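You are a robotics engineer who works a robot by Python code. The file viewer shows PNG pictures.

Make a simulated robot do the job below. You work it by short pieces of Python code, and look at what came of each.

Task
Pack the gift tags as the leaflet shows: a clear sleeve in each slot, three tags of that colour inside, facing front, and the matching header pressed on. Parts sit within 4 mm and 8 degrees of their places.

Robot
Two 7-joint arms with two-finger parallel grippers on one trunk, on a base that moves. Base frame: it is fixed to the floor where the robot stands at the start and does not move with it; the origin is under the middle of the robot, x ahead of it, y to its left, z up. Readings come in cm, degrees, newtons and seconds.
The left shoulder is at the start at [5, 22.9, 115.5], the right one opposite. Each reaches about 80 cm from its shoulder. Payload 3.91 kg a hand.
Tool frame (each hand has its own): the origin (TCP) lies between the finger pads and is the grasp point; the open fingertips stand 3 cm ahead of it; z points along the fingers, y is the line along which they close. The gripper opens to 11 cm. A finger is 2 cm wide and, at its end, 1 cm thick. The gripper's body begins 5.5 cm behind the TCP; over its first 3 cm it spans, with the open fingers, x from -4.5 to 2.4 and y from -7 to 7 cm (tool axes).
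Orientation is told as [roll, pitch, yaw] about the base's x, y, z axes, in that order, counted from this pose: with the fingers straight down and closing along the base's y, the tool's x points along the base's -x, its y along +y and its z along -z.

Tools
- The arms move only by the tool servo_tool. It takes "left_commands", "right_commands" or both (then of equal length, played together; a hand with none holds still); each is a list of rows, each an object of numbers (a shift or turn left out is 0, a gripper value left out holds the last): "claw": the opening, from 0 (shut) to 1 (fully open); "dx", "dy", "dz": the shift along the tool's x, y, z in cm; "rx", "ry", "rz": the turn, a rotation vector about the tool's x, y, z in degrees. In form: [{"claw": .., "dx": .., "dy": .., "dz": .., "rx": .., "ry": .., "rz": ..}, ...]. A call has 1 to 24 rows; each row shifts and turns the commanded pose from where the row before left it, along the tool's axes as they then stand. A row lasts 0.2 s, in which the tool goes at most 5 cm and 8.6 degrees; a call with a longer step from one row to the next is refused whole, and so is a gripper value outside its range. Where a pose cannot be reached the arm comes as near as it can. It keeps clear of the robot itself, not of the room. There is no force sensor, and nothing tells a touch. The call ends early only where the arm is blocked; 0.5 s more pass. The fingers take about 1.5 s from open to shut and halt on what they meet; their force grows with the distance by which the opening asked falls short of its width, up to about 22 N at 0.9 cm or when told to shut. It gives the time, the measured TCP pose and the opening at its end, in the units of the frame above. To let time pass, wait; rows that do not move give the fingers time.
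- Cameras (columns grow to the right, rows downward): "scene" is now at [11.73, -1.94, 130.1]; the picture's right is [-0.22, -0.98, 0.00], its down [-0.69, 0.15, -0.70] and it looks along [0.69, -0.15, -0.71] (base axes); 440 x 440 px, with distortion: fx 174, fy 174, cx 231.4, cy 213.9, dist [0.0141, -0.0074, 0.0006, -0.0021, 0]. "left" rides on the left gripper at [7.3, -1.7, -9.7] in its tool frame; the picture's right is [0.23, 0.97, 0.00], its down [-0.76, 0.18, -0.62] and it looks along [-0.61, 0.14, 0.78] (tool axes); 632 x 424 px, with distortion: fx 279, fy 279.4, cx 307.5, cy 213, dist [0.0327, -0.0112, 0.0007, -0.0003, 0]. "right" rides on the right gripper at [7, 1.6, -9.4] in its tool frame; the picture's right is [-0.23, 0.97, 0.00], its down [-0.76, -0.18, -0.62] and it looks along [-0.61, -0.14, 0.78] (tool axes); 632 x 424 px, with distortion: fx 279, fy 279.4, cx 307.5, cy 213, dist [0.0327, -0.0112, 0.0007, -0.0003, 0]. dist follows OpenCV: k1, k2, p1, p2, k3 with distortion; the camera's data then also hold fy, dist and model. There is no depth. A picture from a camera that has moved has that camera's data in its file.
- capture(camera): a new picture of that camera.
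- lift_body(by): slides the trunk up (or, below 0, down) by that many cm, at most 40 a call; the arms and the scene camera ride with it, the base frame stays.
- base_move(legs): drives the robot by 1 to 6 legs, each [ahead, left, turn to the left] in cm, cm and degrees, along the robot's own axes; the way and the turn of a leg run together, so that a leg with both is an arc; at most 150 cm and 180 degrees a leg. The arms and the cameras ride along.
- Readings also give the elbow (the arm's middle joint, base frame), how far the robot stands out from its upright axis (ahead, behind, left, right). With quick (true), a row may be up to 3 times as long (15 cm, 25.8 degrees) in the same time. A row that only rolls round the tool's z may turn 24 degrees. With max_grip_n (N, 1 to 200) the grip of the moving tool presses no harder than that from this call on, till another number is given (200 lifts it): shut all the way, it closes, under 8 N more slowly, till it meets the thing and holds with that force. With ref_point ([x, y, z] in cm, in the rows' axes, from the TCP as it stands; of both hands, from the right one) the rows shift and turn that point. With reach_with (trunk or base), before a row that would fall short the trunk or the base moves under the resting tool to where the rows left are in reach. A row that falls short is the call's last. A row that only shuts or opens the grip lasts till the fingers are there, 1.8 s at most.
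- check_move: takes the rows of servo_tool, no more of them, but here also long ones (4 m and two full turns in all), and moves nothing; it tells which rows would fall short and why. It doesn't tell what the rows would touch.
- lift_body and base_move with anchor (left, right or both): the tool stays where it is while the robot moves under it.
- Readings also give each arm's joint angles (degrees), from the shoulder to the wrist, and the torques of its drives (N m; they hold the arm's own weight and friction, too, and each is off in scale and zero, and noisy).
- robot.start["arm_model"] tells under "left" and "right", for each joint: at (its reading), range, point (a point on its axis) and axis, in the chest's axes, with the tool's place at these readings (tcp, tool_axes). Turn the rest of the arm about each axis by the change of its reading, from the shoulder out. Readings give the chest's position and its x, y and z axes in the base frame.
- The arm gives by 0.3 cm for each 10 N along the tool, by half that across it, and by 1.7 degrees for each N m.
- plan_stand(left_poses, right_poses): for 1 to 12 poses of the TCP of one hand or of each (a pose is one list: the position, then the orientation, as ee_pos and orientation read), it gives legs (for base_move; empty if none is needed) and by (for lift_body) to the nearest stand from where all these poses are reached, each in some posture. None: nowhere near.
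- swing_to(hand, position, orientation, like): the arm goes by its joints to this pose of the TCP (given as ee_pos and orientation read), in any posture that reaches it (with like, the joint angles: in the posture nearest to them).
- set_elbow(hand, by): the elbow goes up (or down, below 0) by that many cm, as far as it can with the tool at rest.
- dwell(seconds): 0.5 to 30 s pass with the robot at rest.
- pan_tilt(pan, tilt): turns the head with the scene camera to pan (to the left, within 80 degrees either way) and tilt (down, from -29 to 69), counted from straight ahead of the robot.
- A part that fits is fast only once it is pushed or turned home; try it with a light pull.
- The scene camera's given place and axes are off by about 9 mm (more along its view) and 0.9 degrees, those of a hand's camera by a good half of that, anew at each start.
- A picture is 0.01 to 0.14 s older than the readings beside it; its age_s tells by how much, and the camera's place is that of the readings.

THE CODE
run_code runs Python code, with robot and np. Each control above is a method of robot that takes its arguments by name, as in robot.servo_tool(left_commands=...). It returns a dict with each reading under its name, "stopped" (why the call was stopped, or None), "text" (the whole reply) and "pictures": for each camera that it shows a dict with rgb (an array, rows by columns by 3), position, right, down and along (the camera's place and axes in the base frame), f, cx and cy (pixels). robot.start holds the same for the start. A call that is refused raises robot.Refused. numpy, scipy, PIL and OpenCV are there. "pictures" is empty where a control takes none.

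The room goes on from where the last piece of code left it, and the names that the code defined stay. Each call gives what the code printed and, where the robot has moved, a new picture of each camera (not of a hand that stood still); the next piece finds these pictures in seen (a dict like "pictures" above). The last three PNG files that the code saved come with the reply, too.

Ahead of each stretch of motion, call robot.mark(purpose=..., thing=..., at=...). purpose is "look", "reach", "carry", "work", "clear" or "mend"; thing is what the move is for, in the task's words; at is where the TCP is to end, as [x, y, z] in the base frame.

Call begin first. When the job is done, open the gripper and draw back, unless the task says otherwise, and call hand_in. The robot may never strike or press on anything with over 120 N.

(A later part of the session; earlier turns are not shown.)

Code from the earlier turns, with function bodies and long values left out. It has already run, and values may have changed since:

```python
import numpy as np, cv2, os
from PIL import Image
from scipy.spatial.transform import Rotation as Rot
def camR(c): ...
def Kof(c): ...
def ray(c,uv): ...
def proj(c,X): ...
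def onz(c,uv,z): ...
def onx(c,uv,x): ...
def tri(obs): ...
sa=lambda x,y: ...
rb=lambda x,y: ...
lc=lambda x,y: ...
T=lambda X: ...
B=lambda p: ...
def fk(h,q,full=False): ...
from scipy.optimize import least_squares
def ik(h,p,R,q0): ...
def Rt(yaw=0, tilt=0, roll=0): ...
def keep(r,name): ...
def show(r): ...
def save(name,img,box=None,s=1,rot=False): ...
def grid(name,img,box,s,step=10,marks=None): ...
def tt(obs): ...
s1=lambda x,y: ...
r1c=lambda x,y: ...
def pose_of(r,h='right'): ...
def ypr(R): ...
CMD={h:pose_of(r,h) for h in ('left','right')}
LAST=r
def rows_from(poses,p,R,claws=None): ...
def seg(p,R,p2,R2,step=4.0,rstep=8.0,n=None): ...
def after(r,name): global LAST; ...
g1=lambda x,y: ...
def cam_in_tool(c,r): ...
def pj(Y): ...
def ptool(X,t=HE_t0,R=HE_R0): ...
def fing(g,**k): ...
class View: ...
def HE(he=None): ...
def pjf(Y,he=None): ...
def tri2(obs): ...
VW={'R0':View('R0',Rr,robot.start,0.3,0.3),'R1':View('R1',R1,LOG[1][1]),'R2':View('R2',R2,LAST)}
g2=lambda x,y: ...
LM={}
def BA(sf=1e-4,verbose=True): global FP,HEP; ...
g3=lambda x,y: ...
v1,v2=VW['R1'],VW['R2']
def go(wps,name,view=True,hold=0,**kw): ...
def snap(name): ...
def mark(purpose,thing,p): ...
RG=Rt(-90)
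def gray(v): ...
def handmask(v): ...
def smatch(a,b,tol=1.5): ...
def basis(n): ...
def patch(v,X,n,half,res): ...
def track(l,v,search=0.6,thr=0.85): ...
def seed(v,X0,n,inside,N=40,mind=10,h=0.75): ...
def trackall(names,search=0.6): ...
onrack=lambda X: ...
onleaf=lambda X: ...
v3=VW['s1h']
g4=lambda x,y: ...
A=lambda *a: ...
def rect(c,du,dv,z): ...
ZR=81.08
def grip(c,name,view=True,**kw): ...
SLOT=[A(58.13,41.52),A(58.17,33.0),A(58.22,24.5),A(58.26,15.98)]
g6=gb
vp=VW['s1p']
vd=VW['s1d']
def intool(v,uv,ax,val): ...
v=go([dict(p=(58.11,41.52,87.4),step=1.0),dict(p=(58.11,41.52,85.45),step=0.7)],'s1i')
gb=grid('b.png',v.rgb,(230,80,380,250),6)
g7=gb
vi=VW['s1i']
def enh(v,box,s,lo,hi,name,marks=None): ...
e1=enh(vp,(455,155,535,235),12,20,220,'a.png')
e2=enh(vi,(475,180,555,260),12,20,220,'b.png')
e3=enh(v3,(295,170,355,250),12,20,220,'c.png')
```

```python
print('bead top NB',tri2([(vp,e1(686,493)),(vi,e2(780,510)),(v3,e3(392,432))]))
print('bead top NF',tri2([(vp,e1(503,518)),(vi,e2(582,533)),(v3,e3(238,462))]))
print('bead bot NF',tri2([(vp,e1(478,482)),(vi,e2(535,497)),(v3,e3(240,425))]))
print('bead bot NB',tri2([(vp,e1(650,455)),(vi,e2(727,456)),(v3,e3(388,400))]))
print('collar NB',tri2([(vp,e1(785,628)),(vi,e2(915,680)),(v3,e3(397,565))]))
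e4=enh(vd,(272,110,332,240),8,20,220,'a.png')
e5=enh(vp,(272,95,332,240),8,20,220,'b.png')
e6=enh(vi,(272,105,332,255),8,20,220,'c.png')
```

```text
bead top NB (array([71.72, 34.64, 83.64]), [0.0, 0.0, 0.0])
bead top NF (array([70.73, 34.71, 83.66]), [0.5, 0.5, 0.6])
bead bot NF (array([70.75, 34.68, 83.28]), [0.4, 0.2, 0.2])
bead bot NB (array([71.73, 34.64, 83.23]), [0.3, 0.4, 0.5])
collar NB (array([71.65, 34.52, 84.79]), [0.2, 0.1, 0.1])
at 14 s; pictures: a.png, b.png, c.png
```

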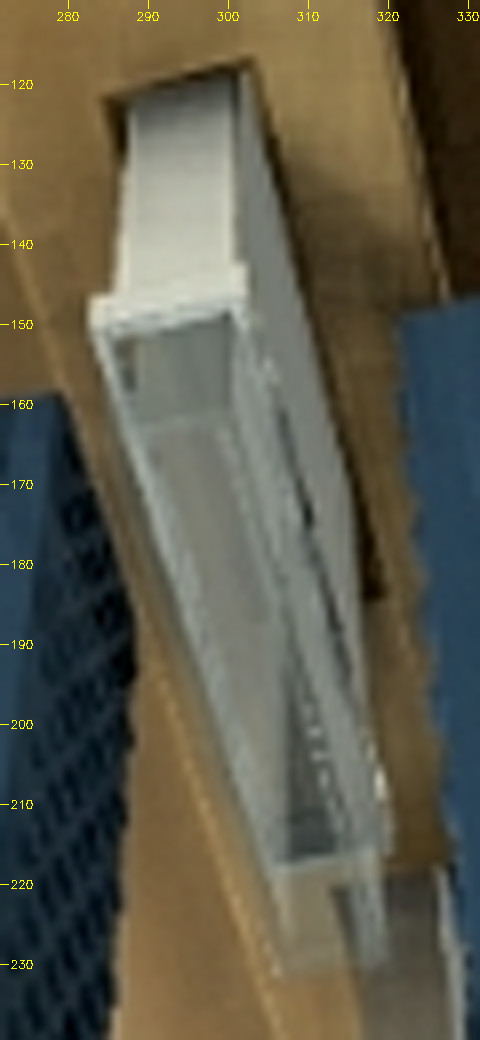

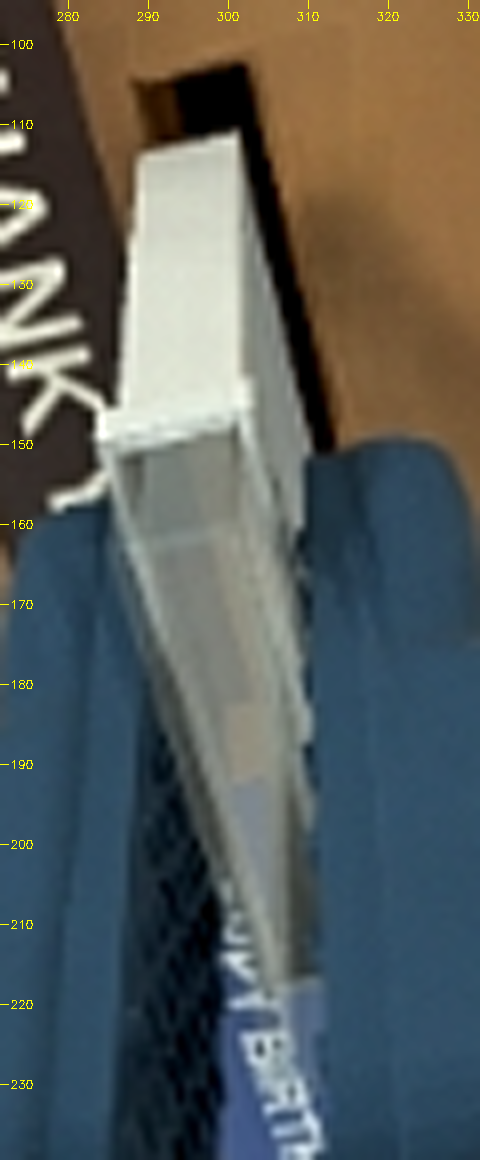

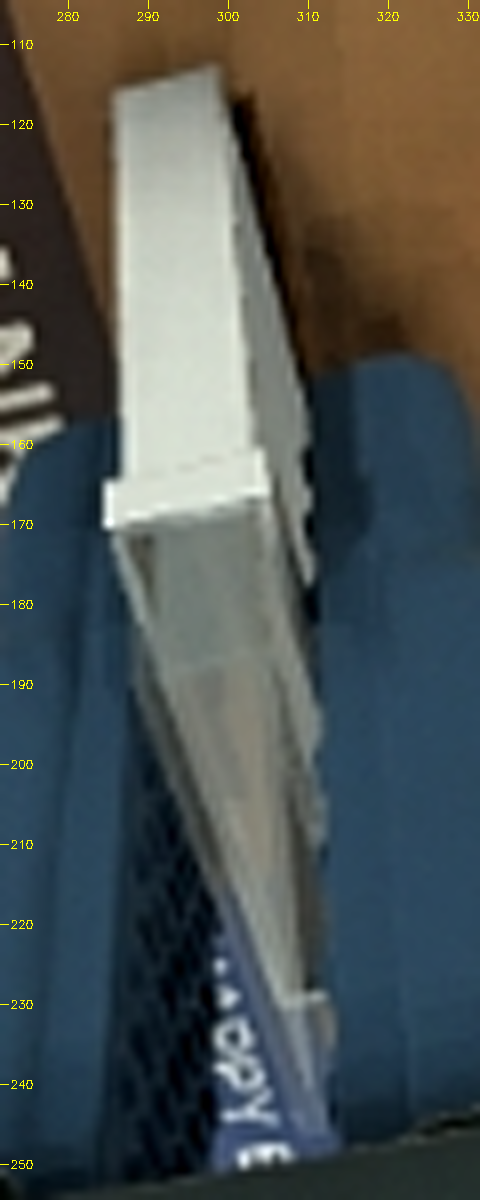

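```python
for nm,uv,z in [('bead bot NF',(90,298),83.25),('bead bot NB',(247,263),83.25),('bead top NF',(92,326),83.65),('in NF',(105,340),83.65),('in NB',(235,310),83.65),('far in F',(280,865),83.65),('far in B',(365,848),83.65),('far out F',(275,880),83.65),('far out B',(392,855),83.65),('col NF',(143,432),84.8),('col NB',(240,413),84.8),('col FF',(282,978),84.8),('col FB',(388,965),84.8),('stand slot',(103,98),80.07),('stand slot',(253,58),80.07),('stand slot far',(387,600),80.07)]:
    print(nm,vd.on(e4(*uv),2,z).round(2))
def sleeve_pts(hw,Lb):
    # sleeve frame: x along width, y thickness, z down; origin at bead top centre
    b=.09;ht=.4
    return dict(botF=(hw,-ht,Lb),botB=(hw,ht,Lb),bbF=(hw+b,-ht-b,.4),bbB=(hw+b,ht+b,.4),btF=(hw+b,-ht-b,0),btB=(hw+b,ht+b,0),farF=(-hw+.03,-ht,0),farB=(-hw+.03,ht,0),colF=(hw,-ht,-1.15),colB=(hw,ht,-1.15))
obs_b=dict(botF=e5(137,153),botB=e5(240,130),bbF=e5(97,413),bbB=e5(253,378),btF=e5(99,442),farF=e5(280,982),colF=e5(145,552),colB=e5(243,530))
obs_a=dict(botF=e6(112,92),botB=e6(219,66),bbF=e6(104,482),bbB=e6(264,447),btF=e6(105,528),btB=e6(272,492),farF=e6(282,997),colF=e6(160,680),colB=e6(272,655))
def tproj(X): t,R=HE();return pjf((np.atleast_2d(X)-t)@R)
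def fsl(x):
    hw,Lb=x[:2];P_=sleeve_pts(hw,Lb);out=[(hw-2.17)/.03,(x[4]-1.26)/.05]
    for ob,q in ((obs_b,x[2:8]),(obs_a,x[8:14])):
        R=Rot.from_rotvec(q[3:],degrees=True).as_matrix()
        for k,uv in ob.items(): out+=list((tproj(R@np.array(P_[k])+q[:3])[0]-uv)/.4)
        out+=[q[1]/.03,q[3]/1.0,q[5]/.5]
    return np.array(out)
res=least_squares(fsl,[2.17,4.8,0,0,1.26,0,0,0,0,0,.3,0,10,0]);print(res.x.round(2),np.sqrt(np.diag(np.linalg.inv(res.jac.T@res.jac))).round(2));print((res.fun*.4).round(1))
for v_,q in ((vp,res.x[2:8]),(vi,res.x[8:14])):
    R=Rot.from_rotvec(q[3:],degrees=True).as_matrix();p,Rt_=v_.tool()
    print([ (p+Rt_@(R@np.array([s*res.x[0],0,res.x[1]])+q[:3])).round(2) for s in (1,-1)])
```

```text
bead bot NF [70.65 42.17 83.25]
bead bot NB [71.62 42.17 83.25]
bead top NF [70.69 42.18 83.65]
in NF [70.74 42.07 83.65]
in NB [71.53 42.08 83.65]
far in F [70.84 37.92 83.65]
far in B [71.45 37.93 83.65]
far out F [70.77 37.79 83.65]
far out B [71.62 37.82 83.65]
col NF [71.01 42.03 84.8 ]
col NB [71.55 42.02 84.8 ]
col FF [70.83 37.9  84.8 ]
col FB [71.54 37.84 84.8 ]
stand slot [70.57 42.2  80.07]
stand slot [71.68 42.24 80.07]
stand slot far [71.71 37.59 80.07]
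[ 2.16  4.79 -0.08  0.02  1.38  0.9   1.73  0.17 -0.47 -0.02  0.54  1.34
 10.58  0.46] [0.02 0.08 0.03 0.01 0.04 0.21 0.36 0.26 0.05 0.01 0.07 0.2  0.44 0.25]
[-0.2  0.9 -0.3 -0.1 -0.3 -0.3  0.8  0.1  1.1  0.   0.3  0.4  0.1  0.5
 -3.6  0.3  1.8 -0.7  0.3  0.4  0.1 -0.5  0.1 -0.1  0.1  0.3  0.3  1.2
  0.2  0.3  0.3  0.8  0.2  0.4 -0.7 -3.3  0.1  1.2 -0.6 -0.3  0.5  0.4]
[array([58.14, 43.72, 82.9 ]), array([58.12, 39.41, 82.79])]
[array([58.12, 43.96, 81.2 ]), array([58.07, 39.72, 80.4 ])]
at 14 s; pictures: none, as the robot has not moved
```

```python
obs_b.pop('colF');obs_a.pop('colF')
def fsl(x,pri=True):
    hw,Lb=x[:2];P_=sleeve_pts(hw,Lb);out=[(hw-2.11)/.02,(x[4]-1.26)/.05]
    for ob,q in ((obs_b,x[2:8]),(obs_a,x[8:14])):
        R=Rot.from_rotvec(q[3:],degrees=True).as_matrix()
        for k,uv in ob.items(): out+=list((tproj(R@np.array(P_[k])+q[:3])[0]-uv)/.4)
        out+=[q[1]/.03,q[3]/1.0,q[5]/.5]
    if pri: out+=[x[6]/.2]
    return np.array(out)
for pri in (False,True):
  res=least_squares(fsl,[2.17,4.8,0,0,1.26,0,0,0,0,0,.3,0,10,0],args=(pri,));print(res.x.round(2),np.sqrt(np.diag(np.linalg.inv(res.jac.T@res.jac))).round(2));print((res.fun*.4).round(1))
  for v_,q in ((vp,res.x[2:8]),(vi,res.x[8:14])):
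    R=Rot.from_rotvec(q[3:],degrees=True).as_matrix();p,Rt_=v_.tool()
    print([ (p+Rt_@(R@np.array([s*res.x[0],0,res.x[1]])+q[:3])).round(2) for s in (1,-1)])
# direction of the near face's edges gives the tilt, in the stand and in the hand
for nm,v_,a,b in [('stand F',vd,e4(128,112),e4(116,290)),('stand B',vd,e4(233,95),e4(232,260)),('hand F',vp,e5(137,155),e5(120,405)),('hand B',vp,e5(240,132),e5(238,375))]:
    print(nm,[intool(v_,u,0,2.11).round(2) for u in (a,b)])
```

```text
[ 2.120e+00  4.740e+00 -0.000e+00  1.000e-02  1.280e+00  6.000e-02
  1.630e+00 -3.000e-01 -3.300e-01 -1.000e-02  3.200e-01  6.900e-01
  1.025e+01  2.100e-01] [0.01 0.09 0.03 0.01 0.04 0.23 0.38 0.26 0.05 0.01 0.07 0.21 0.45 0.25]
[ 0.3  0.2  0.   0.   0.1 -0.2 -0.   0.2  0.3  0.  -0.7  0.5 -0.3  0.1
  0.4 -0.5  0.1  0.  -0.2 -0.2  0.1  0.4  0.  -0.6  0.2  0.6  0.  -0.6
  0.2  0.2  0.1  0.1 -0.3  0.2 -0.4 -0.1  0.3  0.2]
[array([58.18, 43.76, 83.05]), array([58.19, 39.51, 82.94])]
[array([58.17, 44.04, 81.45]), array([58.15, 39.86, 80.68])]
[ 2.1   5.    0.01  0.    1.26  0.33  0.36 -0.39 -0.37 -0.02  0.39  0.93
  9.13  0.1 ] [0.01 0.07 0.03 0.01 0.04 0.21 0.18 0.26 0.05 0.01 0.07 0.2  0.35 0.25]
[-0.2  0.   0.3  0.3  0.2  0.1 -0.   0.3  0.3  0.1 -0.7  0.4 -0.4  0.3
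  0.3 -1.2  0.1  0.1 -0.3 -0.1 -0.1  0.3 -0.2 -0.4  0.5  0.6  0.3 -0.5
  0.3  0.1  0.2  0.1 -0.1  0.1 -0.9 -0.3  0.4  0.1  0.7]
[array([58.15, 43.65, 82.76]), array([58.17, 39.45, 82.75])]
[array([58.13, 43.92, 81.07]), array([58.12, 39.78, 80.39])]
stand F [array([ 2.11, -0.47,  4.8 ]), array([ 2.11, -0.42,  1.87])]
stand B [array([2.11, 0.3 , 4.66]), array([2.11, 0.31, 1.94])]
hand F [array([ 2.11, -0.47,  6.37]), array([ 2.11, -0.4 ,  1.93])]
hand B [array([2.11, 0.34, 6.34]), array([2.11, 0.35, 1.99])]
at 14 s; pictures: none, as the robot has not moved
```

```python
QS=res.x[8:14].copy();HW,LB=2.1,5.0
mark('mend','first clear sleeve',(58.13,41.1,86.3))
v=go([dict(p=(58.12,41.5,86.45),n=2),dict(p=(58.12,41.1,86.45),n=2)],'s1m')
trackall(['s1m'],0.5);BA(verbose=False);print(v.tool()[0].round(2),ypr(v.tool()[1]))
e1=enh(v,(272,100,332,250),8,20,220,'a.png')
```

```text
s1m t 14.7 stopped None | pos [58.2  41.19 86.51] ori [  0.2   0.  -90.1] gap 0.9 | err [0.08 0.09 0.06] [-0.  -0.2 -0.1]
   q [87.2, 3.3, -105.5, 80.4, -90.4, 74.0, 10.7] elbow [ 61.46  12.5  113.8 ] chest z 115.69 tq [14.23, -0.05, 6.48, -1.3, 0.14, -0.02, -0.23]
[58.18 41.15 86.49] [  0.18   0.11 -90.11]
at 15 s; pictures: scene, right, a.png
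```

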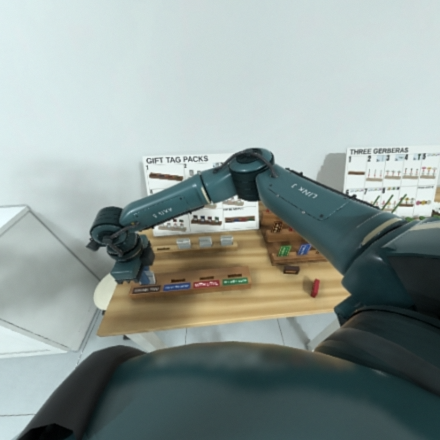

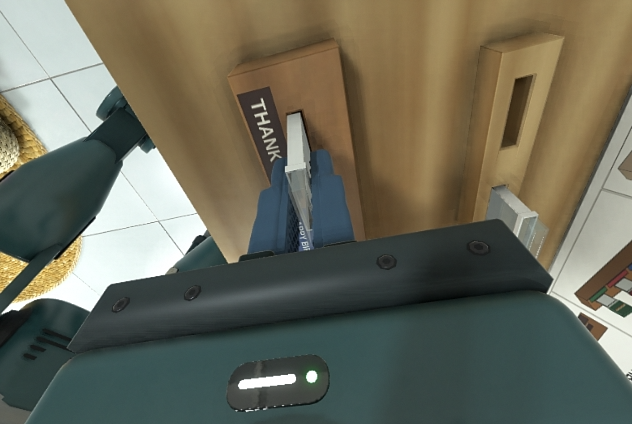

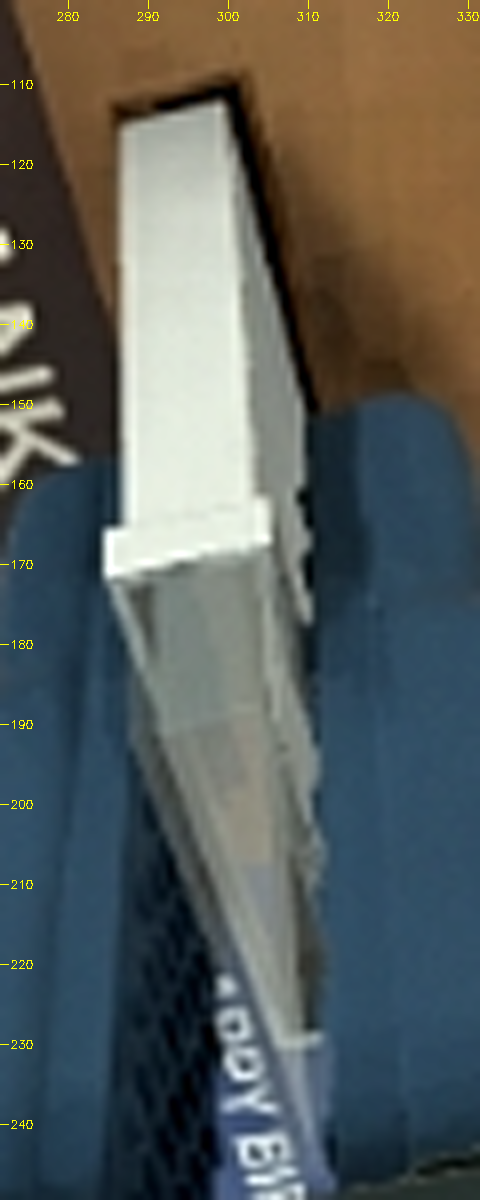

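```python
def fit_sleeve(ob,q0=(0,0,1.2,0,0,0),pri=None):
    P_=sleeve_pts(HW,LB)
    def f(q):
        R=Rot.from_rotvec(q[3:],degrees=True).as_matrix();out=[]
        for k,uv in ob.items(): out+=list((tproj(R@np.array(P_[k])+q[:3])[0]-uv)/.4)
        out+=[q[1]/.03,q[3]/1.0,q[5]/.5]
        if pri is not None: out+=pri(q)
        return np.array(out)
    res=least_squares(f,q0);print('q',res.x.round(2),'sd',np.sqrt(np.diag(np.linalg.inv(res.jac.T@res.jac))).round(2),'res',(res.fun*.4).round(1));return res.x
def corners(v,q):
    R=Rot.from_rotvec(q[3:],degrees=True).as_matrix();p,Rt_=v.tool()
    return np.array([p+Rt_@(R@np.array([s*HW,0,LB])+q[:3]) for s in (1,-1)])
vm=v
q=fit_sleeve(dict(botF=e1(120,124),botB=e1(226,98),bbF=e1(104,530),bbB=e1(268,494),btF=e1(106,579),btB=e1(273,541),farF=e1(282,1039),colB=e1(270,712)),QS,lambda q:[(q[2]-.39)/.07])
print(corners(vm,q).round(2));print([vm.on(e1(*uv),2,80.95).round(2) for uv in [(110,104),(238,78)]])
```

```text
q [-0.39 -0.02  0.35  0.09 10.14  0.18] sd [0.02 0.01 0.04 0.19 0.2  0.25] res [-0.2 -0.1  0.4 -0.1 -0.3  0.5  0.3  0.5 -0.5  0.1  0.1  0.4  0.2 -0.2
  0.3 -1.1 -0.3  0.   0.1 -0.2]
[[58.18 43.72 81.6 ]
 [58.16 39.59 80.85]]
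[array([57.67, 43.66, 80.95]), array([58.62, 43.63, 80.95])]
at 15 s; pictures: none, as the robot has not moved
```

```python
SLOT=[A(58.14,41.47),A(58.18,32.98),A(58.22,24.49),A(58.26,15.99)]
RK=Rt(-89.7)
def cmd_for(v,pd,Rd):
    """commanded pose that should bring the true tool to (pd,Rd), given the present offset"""
    p,R=v.tool();pc,Rc=CMD['right'];return pd+(pc-p),Rd@R.T@Rc
Rq=Rot.from_rotvec([0,q[4],0],degrees=True).as_matrix();far=Rq@A(-HW,0,LB)+q[:3]
wps=[]
for ang,fv,fz in [(1.0,39.42,80.75),(3.5,39.36,80.6),(7,39.35,80.5),(10,39.36,80.4)]:
    Rd=RK@Rot.from_rotvec([0,-ang,0],degrees=True).as_matrix()
    pc,Rc=cmd_for(vm,A(58.15,fv,fz)-Rd@far,Rd);wps.append(dict(p=pc,R=Rc,n=2));print(pc.round(2),ypr(Rc))
mark('mend','first clear sleeve',wps[-1]['p'])
v=go(wps,'s1u')
trackall(['s1u'],0.5);BA(verbose=False);print(v.tool()[0].round(2),ypr(v.tool()[1]),corners(v,q).round(2))
e1=enh(v,(272,100,332,250),8,20,220,'a.png')
```

```text
[58.1  41.04 86.32] [ -0.18  -1.11 -89.59]
[58.1  41.22 86.09] [ -0.18  -3.61 -89.59]
[58.1  41.55 85.86] [ -0.19  -7.11 -89.59]
[58.1  41.84 85.64] [ -0.2  -10.11 -89.59]
s1u t 16.5 stopped None | pos [58.16 41.88 85.42] ori [  0.1 -10.  -89.7] gap 0.9 | err [ 0.06  0.04 -0.22] [ 0.11 -0.29 -0.06]
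   q [86.0, -5.2, -107.2, 67.8, -86.4, 82.9, 5.7] elbow [ 59.21  16.68 112.91] chest z 115.69 tq [14.16, 0.37, 5.45, -1.53, -0.05, 0.12, -0.08]
[58.08 41.88 85.52] [  0.1   -9.97 -89.69] [[58.06 43.55 80.25]
 [58.07 39.35 80.24]]
at 17 s; pictures: scene, right, a.png
```

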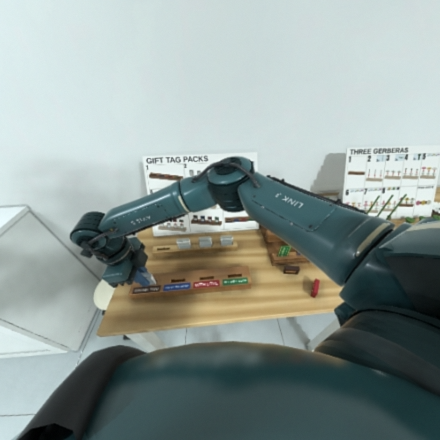

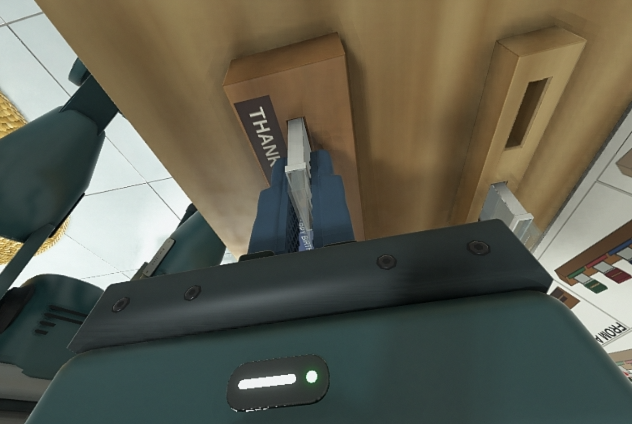

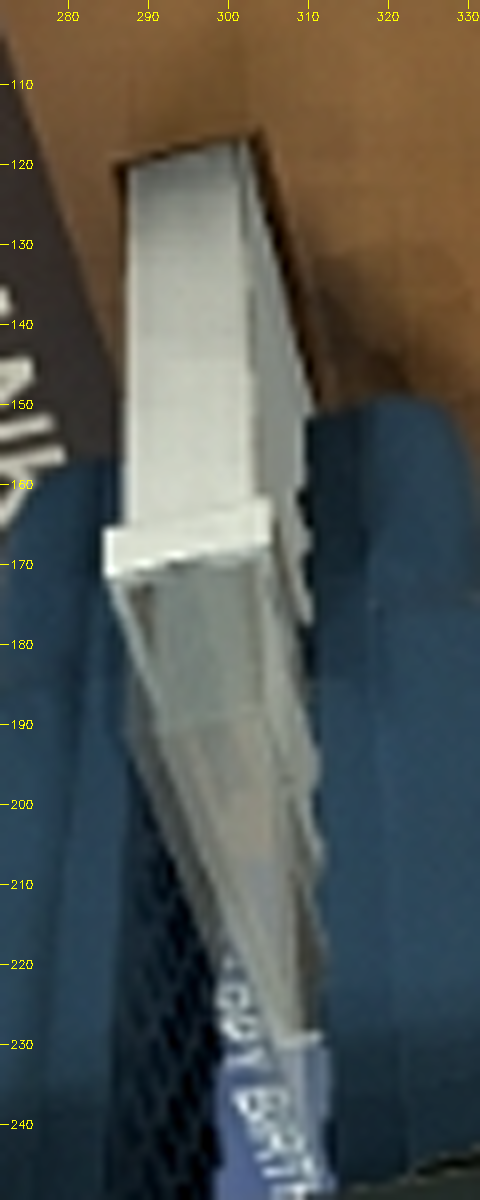

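```python
pc,Rc=CMD['right']
mark('work','first clear sleeve',pc+A(0,0,-1.1))
v=go([dict(p=pc+A(0.02,0,-1.1),n=3)],'s1v')
trackall(['s1v'],0.5);BA(verbose=False);print(v.tool()[0].round(2),ypr(v.tool()[1]),corners(v,q).round(2))
e1=enh(v,(272,100,332,250),8,20,220,'a.png')
for k in ['R2','s1h','s1d','s1g','s1p','s1i','s1m','s1u','s1v']:
    w=VW[k];print(k,sum(k in l['obs'] for l in LM.values()),'ee-BA',(w.p_ee-w.tool()[0]).round(2),'cam-BA',(w.p_c-w.tool()[0]).round(2))
```

```text
s1v t 17.4 stopped None | pos [58.15 41.85 84.32] ori [  0.1 -10.  -89.7] gap 0.9 | err [ 0.04  0.01 -0.22] [ 0.11 -0.29 -0.06]
   q [84.9, -5.5, -107.9, 67.0, -87.1, 81.9, 5.5] elbow [ 59.11  16.55 112.23] chest z 115.69 tq [14.15, -0.46, 5.97, -1.13, -0.01, -0.02, -0.19]
[58.11 41.86 84.49] [  0.09  -9.95 -89.75] [[58.09 43.53 79.22]
 [58.1  39.33 79.2 ]]
R2 98 ee-BA [-0.03 -0.09 -0.03] cam-BA [-0.04  0.02  0.03]
s1h 60 ee-BA [-0.02  0.09 -0.04] cam-BA [ 0.05  0.03 -0.05]
s1d 26 ee-BA [-0.05 -0.03 -0.02] cam-BA [ 0.   -0.01  0.08]
s1g 26 ee-BA [-0.04 -0.01 -0.02] cam-BA [0.02 0.01 0.08]
s1p 5 ee-BA [ 0.04 -0.09 -0.04] cam-BA [-0.06  0.06  0.05]
s1i 4 ee-BA [-0.13 -0.03  0.02] cam-BA [ 0.05  0.03 -0.  ]
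s1m 4 ee-BA [-0.    0.03  0.02] cam-BA [ 0.09  0.01 -0.04]
s1u 4 ee-BA [ 0.06 -0.   -0.1 ] cam-BA [-0.   -0.01  0.08]
s1v 3 ee-BA [ 0.04 -0.01 -0.17] cam-BA [0.06 0.04 0.12]
at 17 s; pictures: scene, right, a.png
```

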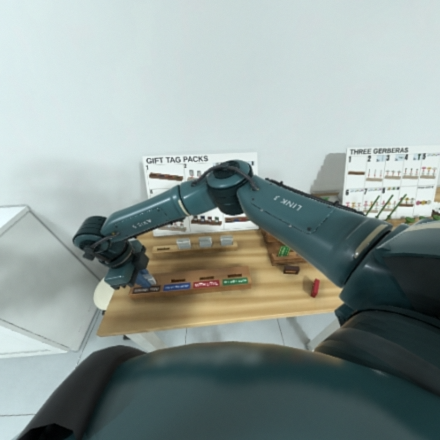

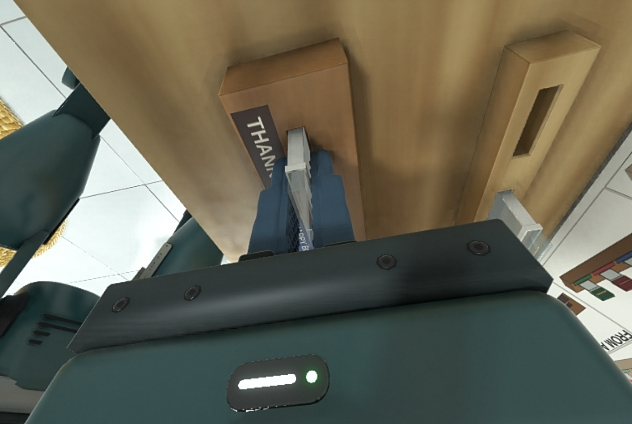

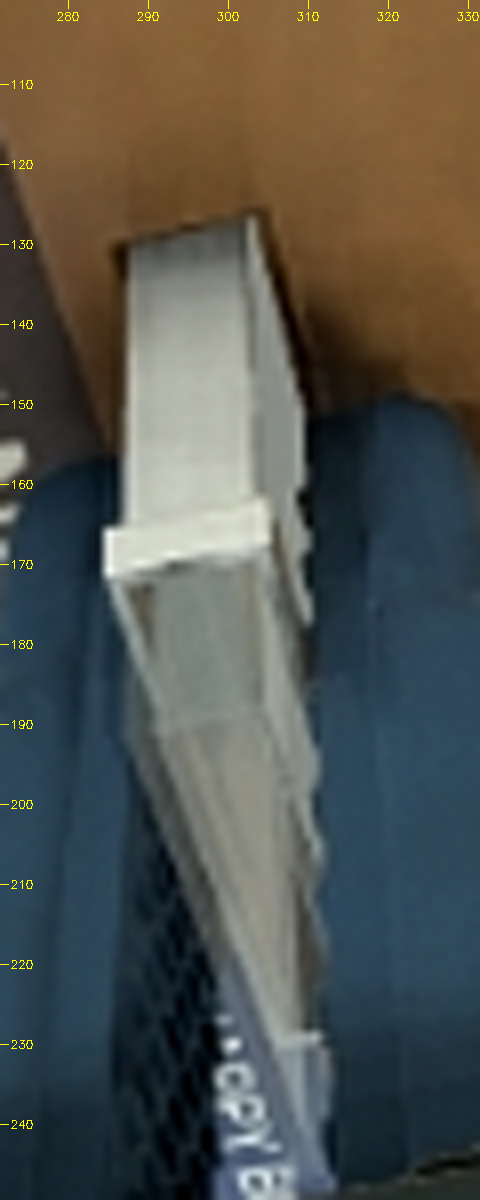

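```python
def reweight(w):
    w.p0=w.p_ee*.85+w.p_c*.15;w.R0=Rot.from_matrix([w.R_ee,w.R_c]).mean([.7,.3]).as_matrix()
    if w.name!='R0': w.sp=0.04;w.sr=0.07
for w in VW.values(): reweight(w)
def snap(name):
    c=robot.capture(camera='right');v=View(name,c['pictures']['right'],c if 'right_ee_pos' in c else LAST);reweight(v);VW[name]=v;return v
mark('mend','first clear sleeve',(58.12,41.47,85.3))
grip(0.19,'s1o',view=False)
v=go([dict(p=(58.1,41.47,85.4),R=RK,n=3)],'s1r')
trackall(['s1r'],0.5);BA();print(v.tool()[0].round(2),ypr(v.tool()[1]))
e1=enh(v,(272,110,332,250),8,20,220,'a.png')
```

```text
s1o t 18.0 stopped None | pos [58.04 41.89 84.44] ori [  0.1 -10.3 -89.8] gap 2.08 | err [-0.08  0.06 -0.1 ] [-0.19 -0.29 -0.16]
   q [84.8, -5.9, -108.0, 66.4, -86.9, 82.4, 5.2] elbow [ 58.9   16.78 112.34] chest z 115.69 tq [14.2, 0.28, 5.97, -1.63, 0.07, 0.14, -0.09]
s1r t 19.2 stopped None | pos [58.08 41.47 85.37] ori [  0.1   0.  -89.6] gap 2.08 | err [-0.02  0.   -0.03] [ 0.  -0.1  0.1]
   q [86.0, 2.4, -106.1, 78.8, -90.9, 73.3, 9.7] elbow [ 60.94  12.88 113.05] chest z 115.69 tq [14.18, 0.19, 6.71, -1.61, 0.04, 0.04, -0.21]
HE [ 0.65   0.162 -1.437 -0.737  0.015 -0.112  0.   ] FP [0.966 3.043 0.07 ] 
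 sd [0.048 0.027 0.104 0.077 0.099 0.103 0.    0.012 0.092 0.015]
 finger res [-0.6 -0.5 -0.   0.7  0.5 -0.7  0.3 -0.2  0.3  0.2  0.5 -0.2 -0.3 -0.1
  0.  -0.1  0.1 -0.  -0.7  0.3  0.2  0.1  0.1 -0.5 -0.2  1. ]
  R0 21 rms 0.2 [-0.03  0.06  0.02  0.1   0.01 -0.06]
  R1 59 rms 0.11 [ 0.02 -0.   -0.03 -0.02 -0.03 -0.02]
  R2 67 rms 0.08 [ 0.03  0.04  0.01  0.06 -0.18 -0.06]
  s1h 58 rms 0.05 [-0.01 -0.1   0.02 -0.04  0.04  0.02]
  s1d 26 rms 0.03 [ 0.02  0.02 -0.02 -0.01  0.02  0.03]
  s1g 26 rms 0.03 [ 0.01  0.   -0.02 -0.   -0.02  0.  ]
  s1p 5 rms 0.05 [-0.04  0.06 -0.    0.02  0.01  0.  ]
  s1i 4 rms 0.05 [ 0.09  0.03 -0.02  0.   -0.02 -0.01]
  s1m 4 rms 0.08 [-0.03 -0.02  0.   -0.    0.01  0.  ]
  s1u 4 rms 0.09 [-0.08  0.    0.02  0.    0.01  0.01]
  s1v 3 rms 0.1 [-0.08 -0.02  0.03  0.    0.01  0.01]
  s1r 4 rms 0.08 [ 0.03 -0.05  0.   -0.01 -0.01 -0.  ]
[58.13 41.44 85.38] [ 1.00e-01  4.00e-02 -8.96e+01]
at 19 s; pictures: scene, right, a.png
```

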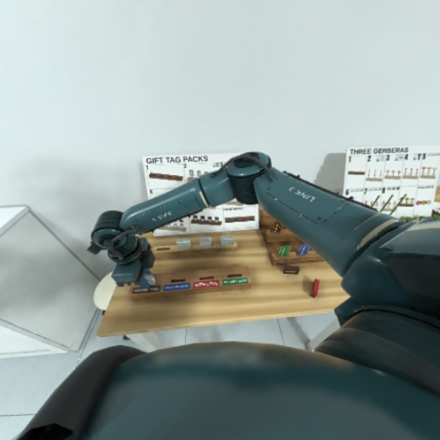

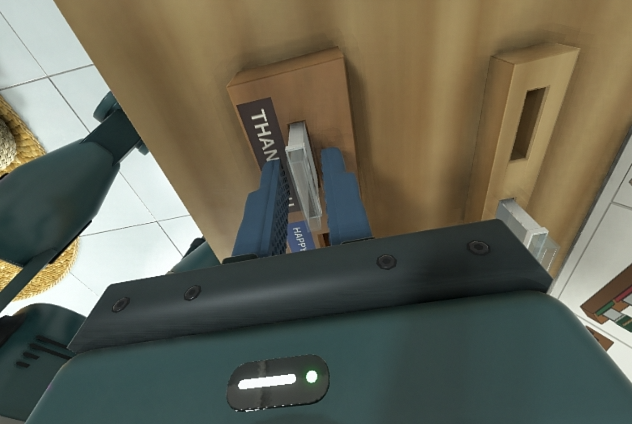

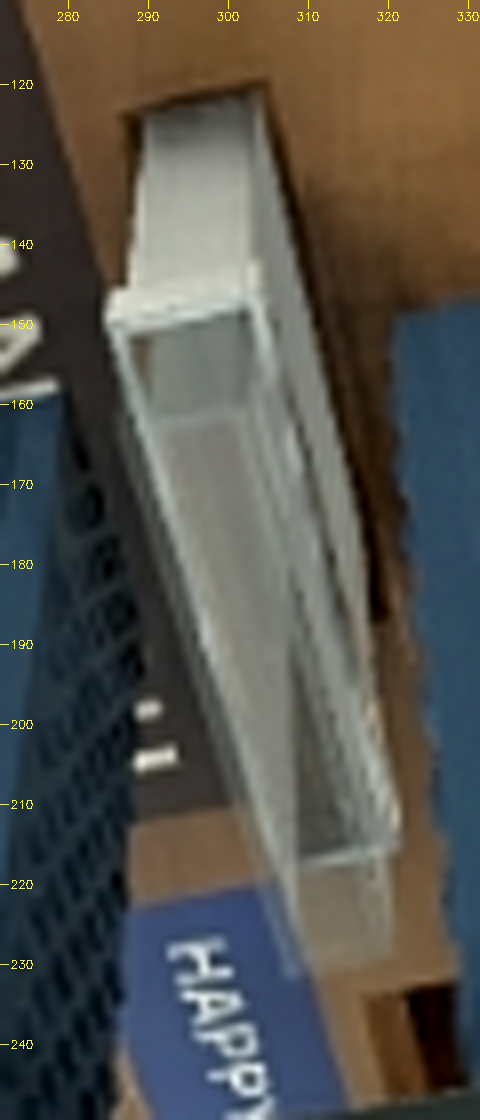

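```python
q1=fit_sleeve(dict(bbF=e1(108,290),bbB=e1(260,258),btF=e1(108,322),farF=e1(297,862),farB=e1(385,846),colB=e1(262,412)),pri=lambda q:[q[4]/.5]);print(corners(v,q1).round(2))
mark('work','first clear sleeve',(58.14,41.47,84.9))
grip(0,'s1g2',view=False)
v=go([dict(p=(58.15,41.47,84.85),n=2)],'s1w',hold=1)
trackall(['s1w'],0.5);BA(verbose=False);print(v.tool()[0].round(2),ypr(v.tool()[1]))
e1=enh(v,(272,110,332,250),8,20,220,'a.png')
```

```text
q [-0.05  0.05  1.36  0.12  0.76  0.02] sd [0.04 0.01 0.07 0.59 0.37 0.22] res [ 0.   0.7  0.9  0.3 -0.3  0.5 -1.7  0.2  1.2 -0.4 -0.5 -1.1  0.6  0.
  0.   0.6]
[[58.17 43.56 79.06]
 [58.2  39.36 79.  ]]
s1g2 t 20.1 stopped None | pos [58.09 41.49 85.37] ori [  0.1   0.  -89.6] gap 0.87 | err [-0.01  0.02 -0.03] [ 0.  -0.1  0.1]
   q [86.0, 2.4, -106.1, 78.7, -90.9, 73.3, 9.7] elbow [ 60.94  12.88 113.05] chest z 115.69 tq [14.44, 0.04, 6.43, -1.16, -0.03, -0.02, -0.14]
s1w t 20.9 stopped None | pos [58.27 41.53 85.4 ] ori [  0.2   0.1 -89.6] gap 0.87 | err [0.12 0.06 0.55] [ 0.1 -0.2  0.1]
   q [85.9, 2.3, -106.1, 78.4, -90.9, 73.3, 9.4] elbow [ 60.97  12.61 113.07] chest z 115.79 tq [10.26, -0.23, 3.34, -1.18, -0.23, -0.58, -0.06]
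[58.22 41.49 85.4 ] [  0.17   0.11 -89.63]
at 21 s; pictures: scene, right, a.png
```

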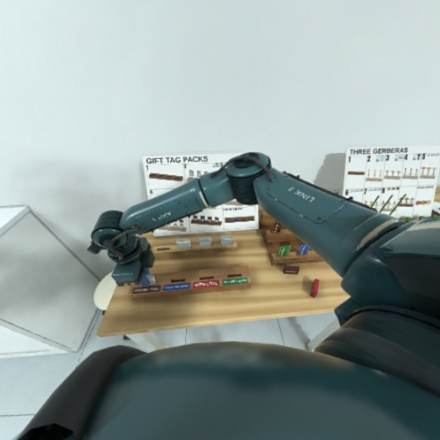

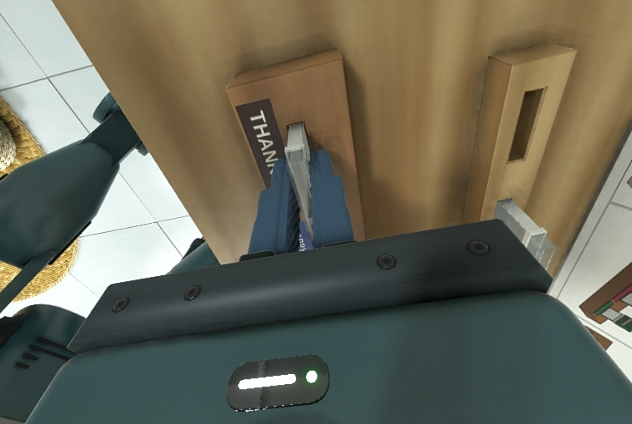

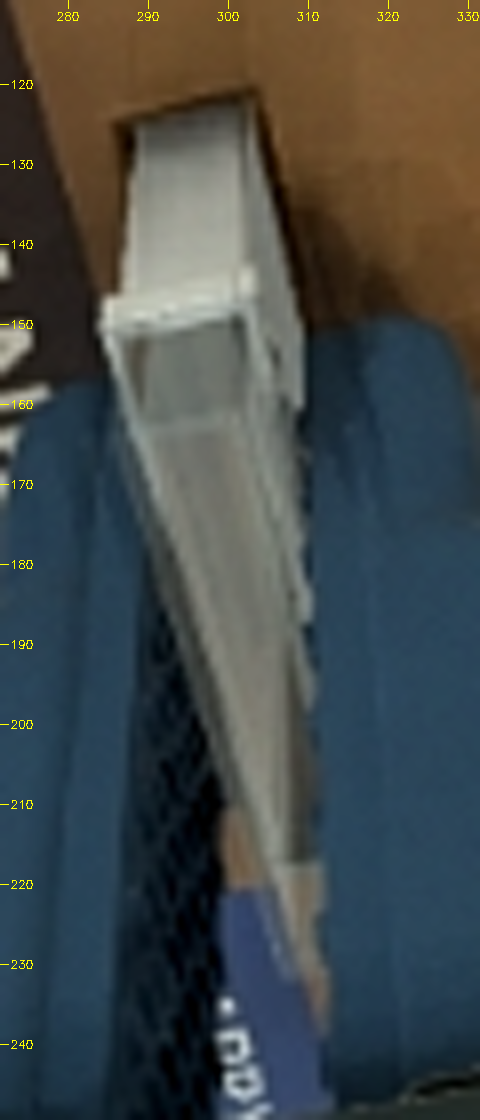

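```python
mark('work','first clear sleeve',(58.14,41.47,85.7))
v=go([dict(p=(58.12,41.47,85.72),n=2)],'s1x',hold=1)
trackall(['s1x'],0.5);BA(verbose=False);print(v.tool()[0].round(2),ypr(v.tool()[1]))
e1=enh(v,(272,110,332,250),8,20,220,'a.png')
```

```text
s1x t 21.7 stopped None | pos [58.09 41.46 85.72] ori [  0.2   0.  -89.6] gap 0.87 | err [-0.03 -0.01  0.  ] [ 0.  -0.2  0.1]
   q [86.3, 2.5, -105.9, 78.9, -90.7, 73.6, 9.7] elbow [ 61.16  12.83 113.17] chest z 115.59 tq [14.47, 0.95, 6.49, -0.56, 0.08, 0.01, -0.21]
[58.16 41.52 85.69] [ 1.900e-01  2.000e-02 -8.965e+01]
at 22 s; pictures: scene, right, a.png
```

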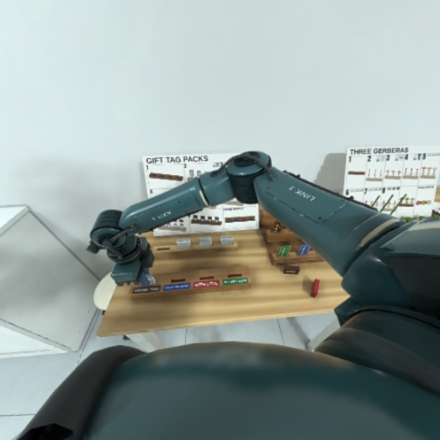

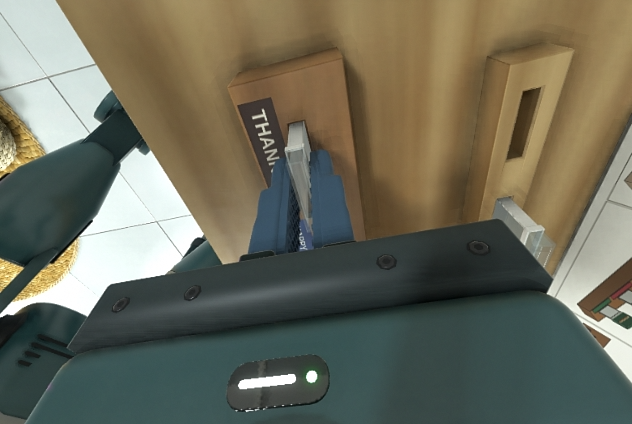

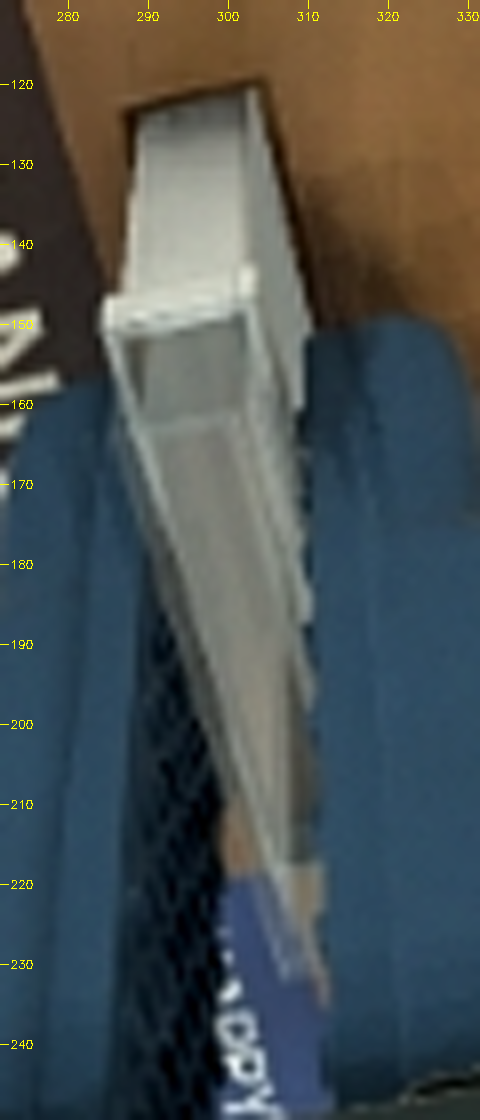

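```python
Xl=np.array([l['X'] for l in LM.values() if 'ref' in l and l['n'][0]==1 and len(l['obs'])>1])
lp=least_squares(lambda a:a[0]+a[1]*(Xl[:,2]-80)+a[2]*(Xl[:,1]-35)-Xl[:,0],[82,.3,0],loss='cauchy',f_scale=.1).x
def leaf(v,v0,v1,s0,s1,res=0.012):
    c=1/np.hypot(1,lp[1]);vv,ss=np.meshgrid(np.arange(v1,v0,-res),np.arange(s1,s0,-res));zz=78+ss*c
    G=np.stack([lp[0]+lp[1]*(zz-80)+lp[2]*(vv-35),vv,zz],-1);uv=v.proj(G.reshape(-1,3)).reshape(*vv.shape,2).astype(np.float32)
    return cv2.remap(v.rgb,uv[...,0],uv[...,1],cv2.INTER_CUBIC)
Image.fromarray(leaf(vd,31,46,1,10.5)).save('a.png');Image.fromarray(leaf(v2,31,46,9.5,19)).save('b.png')
```

```text
at 22 s; pictures: a.png, b.png
```

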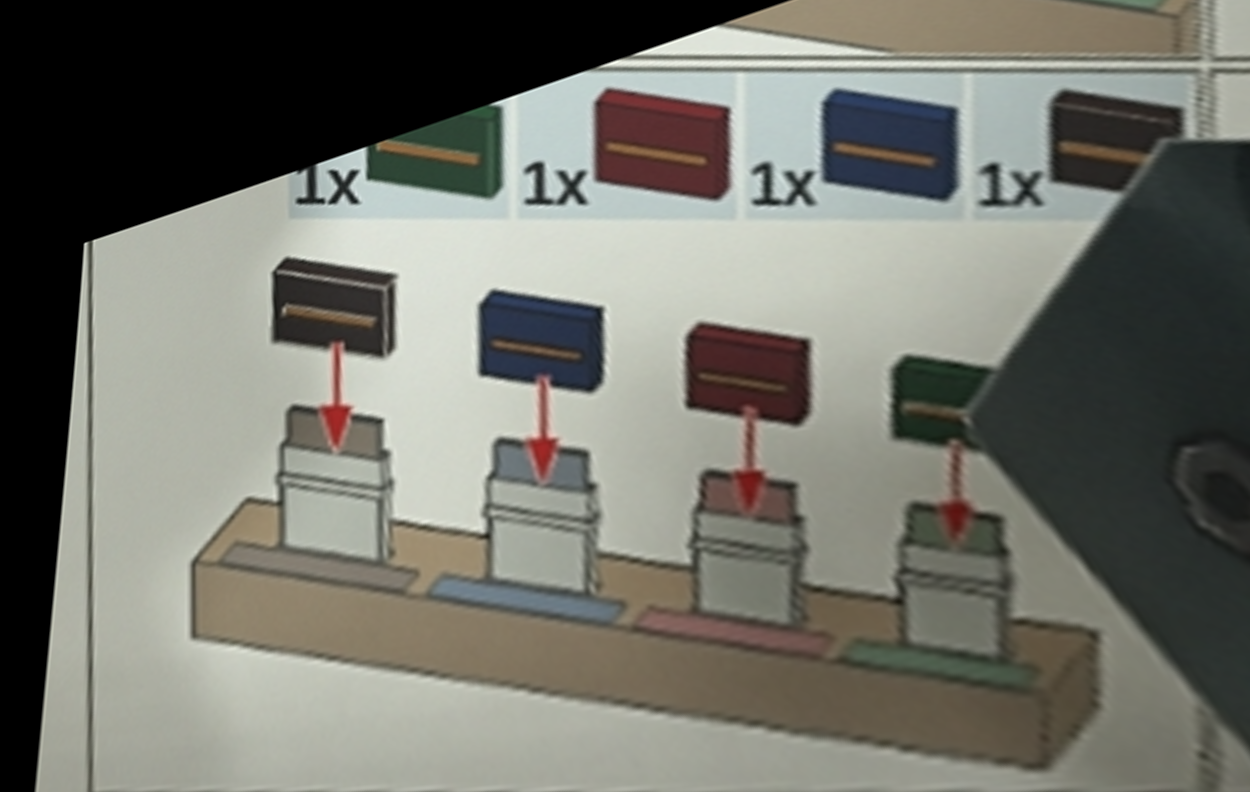

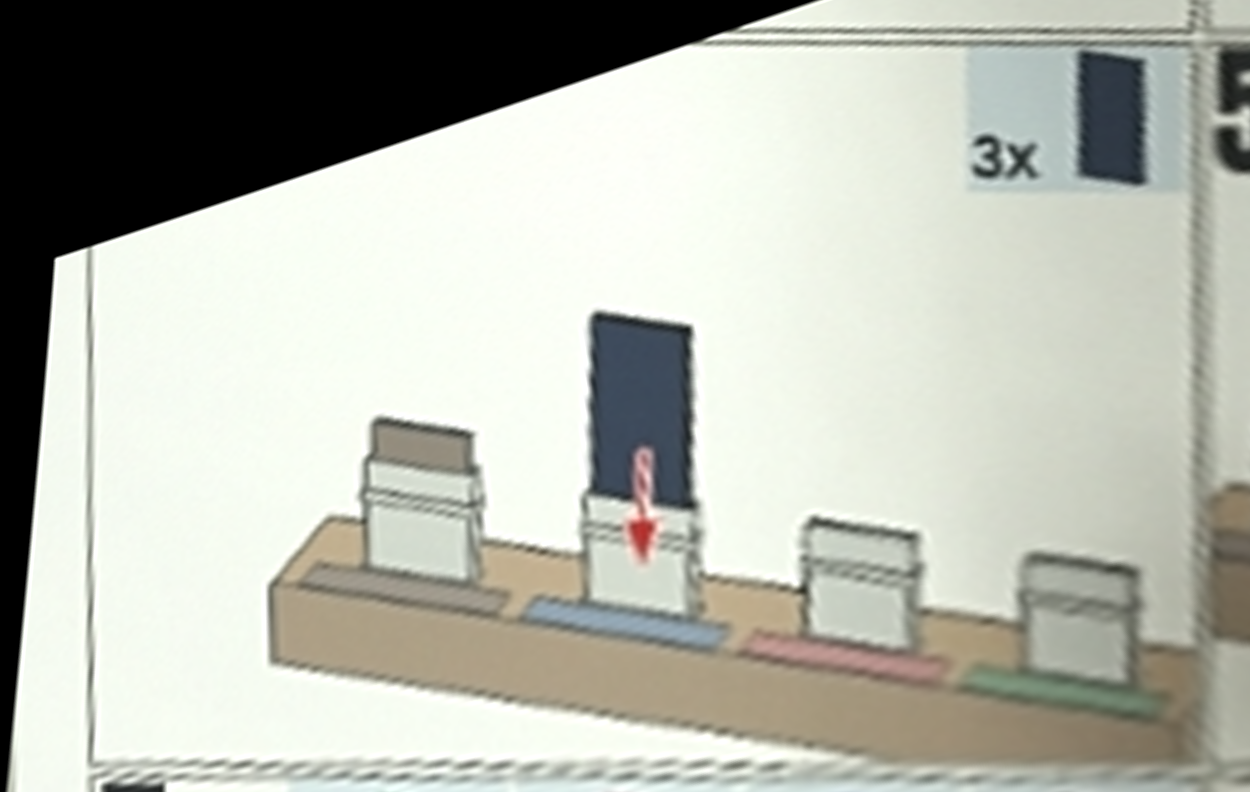

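```python
mark('clear','first clear sleeve',(58.14,41.47,89.3))
go([dict(p=(58.12,41.47,85.38),n=1)],'s1y',view=False)
grip(0.22,'s1z',view=False)
mark('reach','second clear sleeve',(71.2,32.46,89.2))
v=go([dict(p=(58.12,41.47,89.0),step=2.0),dict(p=(61,39.5,90.0),R=RG),dict(p=(69,33.8,90),step=4),dict(p=(71.2,32.46,89.2),step=3)],'s2h',max_grip_n=200)
def refresh(names,seedv=None,verbose=False):
    trackall(names,0.5);BA(verbose=verbose)
    for n in names:
        w=VW[n];print(n,'landmarks',sum(n in l['obs'] and len(l['obs'])>1 for l in LM.values()),'tool',w.tool()[0].round(2),ypr(w.tool()[1]))
print(seed(VW['s1p'],[0,0,ZR],[0,0,1],onrack,mind=8,h=0.35),seed(v,[0,0,ZR],[0,0,1],onrack,mind=8,h=0.4))
refresh(list(VW),verbose=True)
e1=enh(v,(272,70,332,200),8,20,220,'a.png')
```

```text
s1y t 22.3 stopped None | pos [58.21 41.49 85.26] ori [  0.1   0.1 -89.6] gap 0.87 | err [ 0.09  0.02 -0.12] [ 0.1 -0.1  0.1]
   q [86.0, 2.4, -106.0, 78.6, -90.9, 73.3, 9.6] elbow [ 61.13  12.63 113.16] chest z 115.61 tq [13.86, 0.41, 5.82, -0.92, 0.0, -0.21, -0.16]
s1z t 23.1 stopped None | pos [58.1  41.45 85.23] ori [  0.1   0.1 -89.6] gap 2.46 | err [-0.02 -0.02 -0.15] [ 0.1 -0.1  0.1]
   q [85.9, 2.4, -106.1, 78.6, -91.0, 73.2, 9.6] elbow [ 60.9   13.23 112.7 ] chest z 115.6 tq [14.4, -0.16, 6.59, -1.14, 0.01, -0.11, -0.15]
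s2h t 25.0 stopped None | pos [71.31 32.25 89.17] ori [  0.    0.1 -89.6] gap 2.46 | err [ 0.11 -0.21 -0.03] [0.1 0.  0.4]
   q [89.3, 19.5, -103.2, 75.5, -87.1, 76.8, -11.6] elbow [ 63.87   4.02 114.68] chest z 115.6 tq [15.96, 0.02, 6.61, -1.54, -0.07, -0.15, -0.1]
0 7
HE [ 0.67   0.167 -1.425 -0.707 -0.04  -0.149  0.   ] FP [0.967 3.054 0.072] 
 sd [0.046 0.026 0.103 0.072 0.093 0.093 0.    0.012 0.092 0.015]
 finger res [-0.6 -0.6 -0.   0.6  0.5 -0.6  0.2 -0.1  0.3  0.2  0.4 -0.2 -0.3 -0.
  0.  -0.1  0.  -0.  -0.7  0.3  0.2  0.1  0.  -0.5 -0.2  1. ]
  R0 23 rms 0.2 [-0.05  0.03  0.03  0.11  0.02 -0.08]
  R1 70 rms 0.11 [ 0.01  0.   -0.03 -0.01 -0.02 -0.01]
  R2 69 rms 0.08 [ 0.04  0.06  0.02  0.07 -0.18 -0.05]
  s1h 60 rms 0.05 [-0.   -0.09  0.02 -0.04  0.04  0.02]
  s1d 27 rms 0.03 [ 0.03  0.02 -0.01 -0.01  0.01  0.03]
  s1g 27 rms 0.03 [ 0.02  0.   -0.01 -0.   -0.02  0.  ]
  s1p 5 rms 0.05 [-0.05  0.05 -0.    0.02  0.02  0.  ]
  s1i 4 rms 0.04 [ 0.08  0.02 -0.02  0.   -0.01 -0.01]
  s1m 4 rms 0.07 [-0.03 -0.02  0.01 -0.    0.01  0.01]
  s1u 4 rms 0.09 [-0.08 -0.    0.02  0.    0.01  0.01]
  s1v 4 rms 0.1 [-0.09 -0.02  0.04 -0.    0.01  0.01]
  s1r 4 rms 0.07 [ 0.03 -0.06  0.   -0.01 -0.01 -0.  ]
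  s1w 4 rms 0.05 [-0.04 -0.04  0.02 -0.01  0.01  0.01]
  s1x 4 rms 0.09 [ 0.07  0.05 -0.03  0.01 -0.02 -0.01]
  s2h 31 rms 0.05 [-0.01 -0.   -0.02 -0.01  0.01 -0.02]
R0 landmarks 23 tool [ 41.57  -1.06 113.67] [ 0.03 -0.02 12.61]
R1 landmarks 70 tool [ 60.47  25.63 113.67] [4.00e-02 2.00e-02 2.29e+01]
R2 landmarks 69 tool [69.04 42.04 98.94] [ 2.000e-01 -5.000e-02 -9.024e+01]
s1h landmarks 60 tool [71.15 39.85 89.74] [-1.00e-02 -2.30e-01 -9.01e+01]
s1d landmarks 27 tool [71.21 39.98 84.89] [-4.000e-02 -2.000e-01 -9.006e+01]
s1g landmarks 27 tool [71.21 39.95 84.88] [ 1.000e-02 -1.900e-01 -9.008e+01]
s1p landmarks 5 tool [58.17 41.52 88.97] [  0.24  -0.17 -90.11]
s1i landmarks 4 tool [58.21 41.44 86.04] [ 3.300e-01  6.000e-02 -9.012e+01]
s1m landmarks 4 tool [58.18 41.17 86.51] [ 1.900e-01  6.000e-02 -9.011e+01]
s1u landmarks 4 tool [58.06 41.88 85.47] [  0.09  -9.98 -89.69]
s1v landmarks 4 tool [58.07 41.83 84.4 ] [  0.09  -9.97 -89.73]
s1r landmarks 4 tool [58.13 41.43 85.38] [ 1.00e-01  4.00e-02 -8.96e+01]
s1w landmarks 4 tool [58.21 41.48 85.41] [  0.16   0.11 -89.63]
s1x landmarks 4 tool [58.16 41.52 85.69] [ 1.900e-01  2.000e-02 -8.965e+01]
s2h landmarks 31 tool [71.3  32.27 89.15] [-2.000e-02  9.000e-02 -8.963e+01]
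at 25 s; pictures: scene, right, a.png
```

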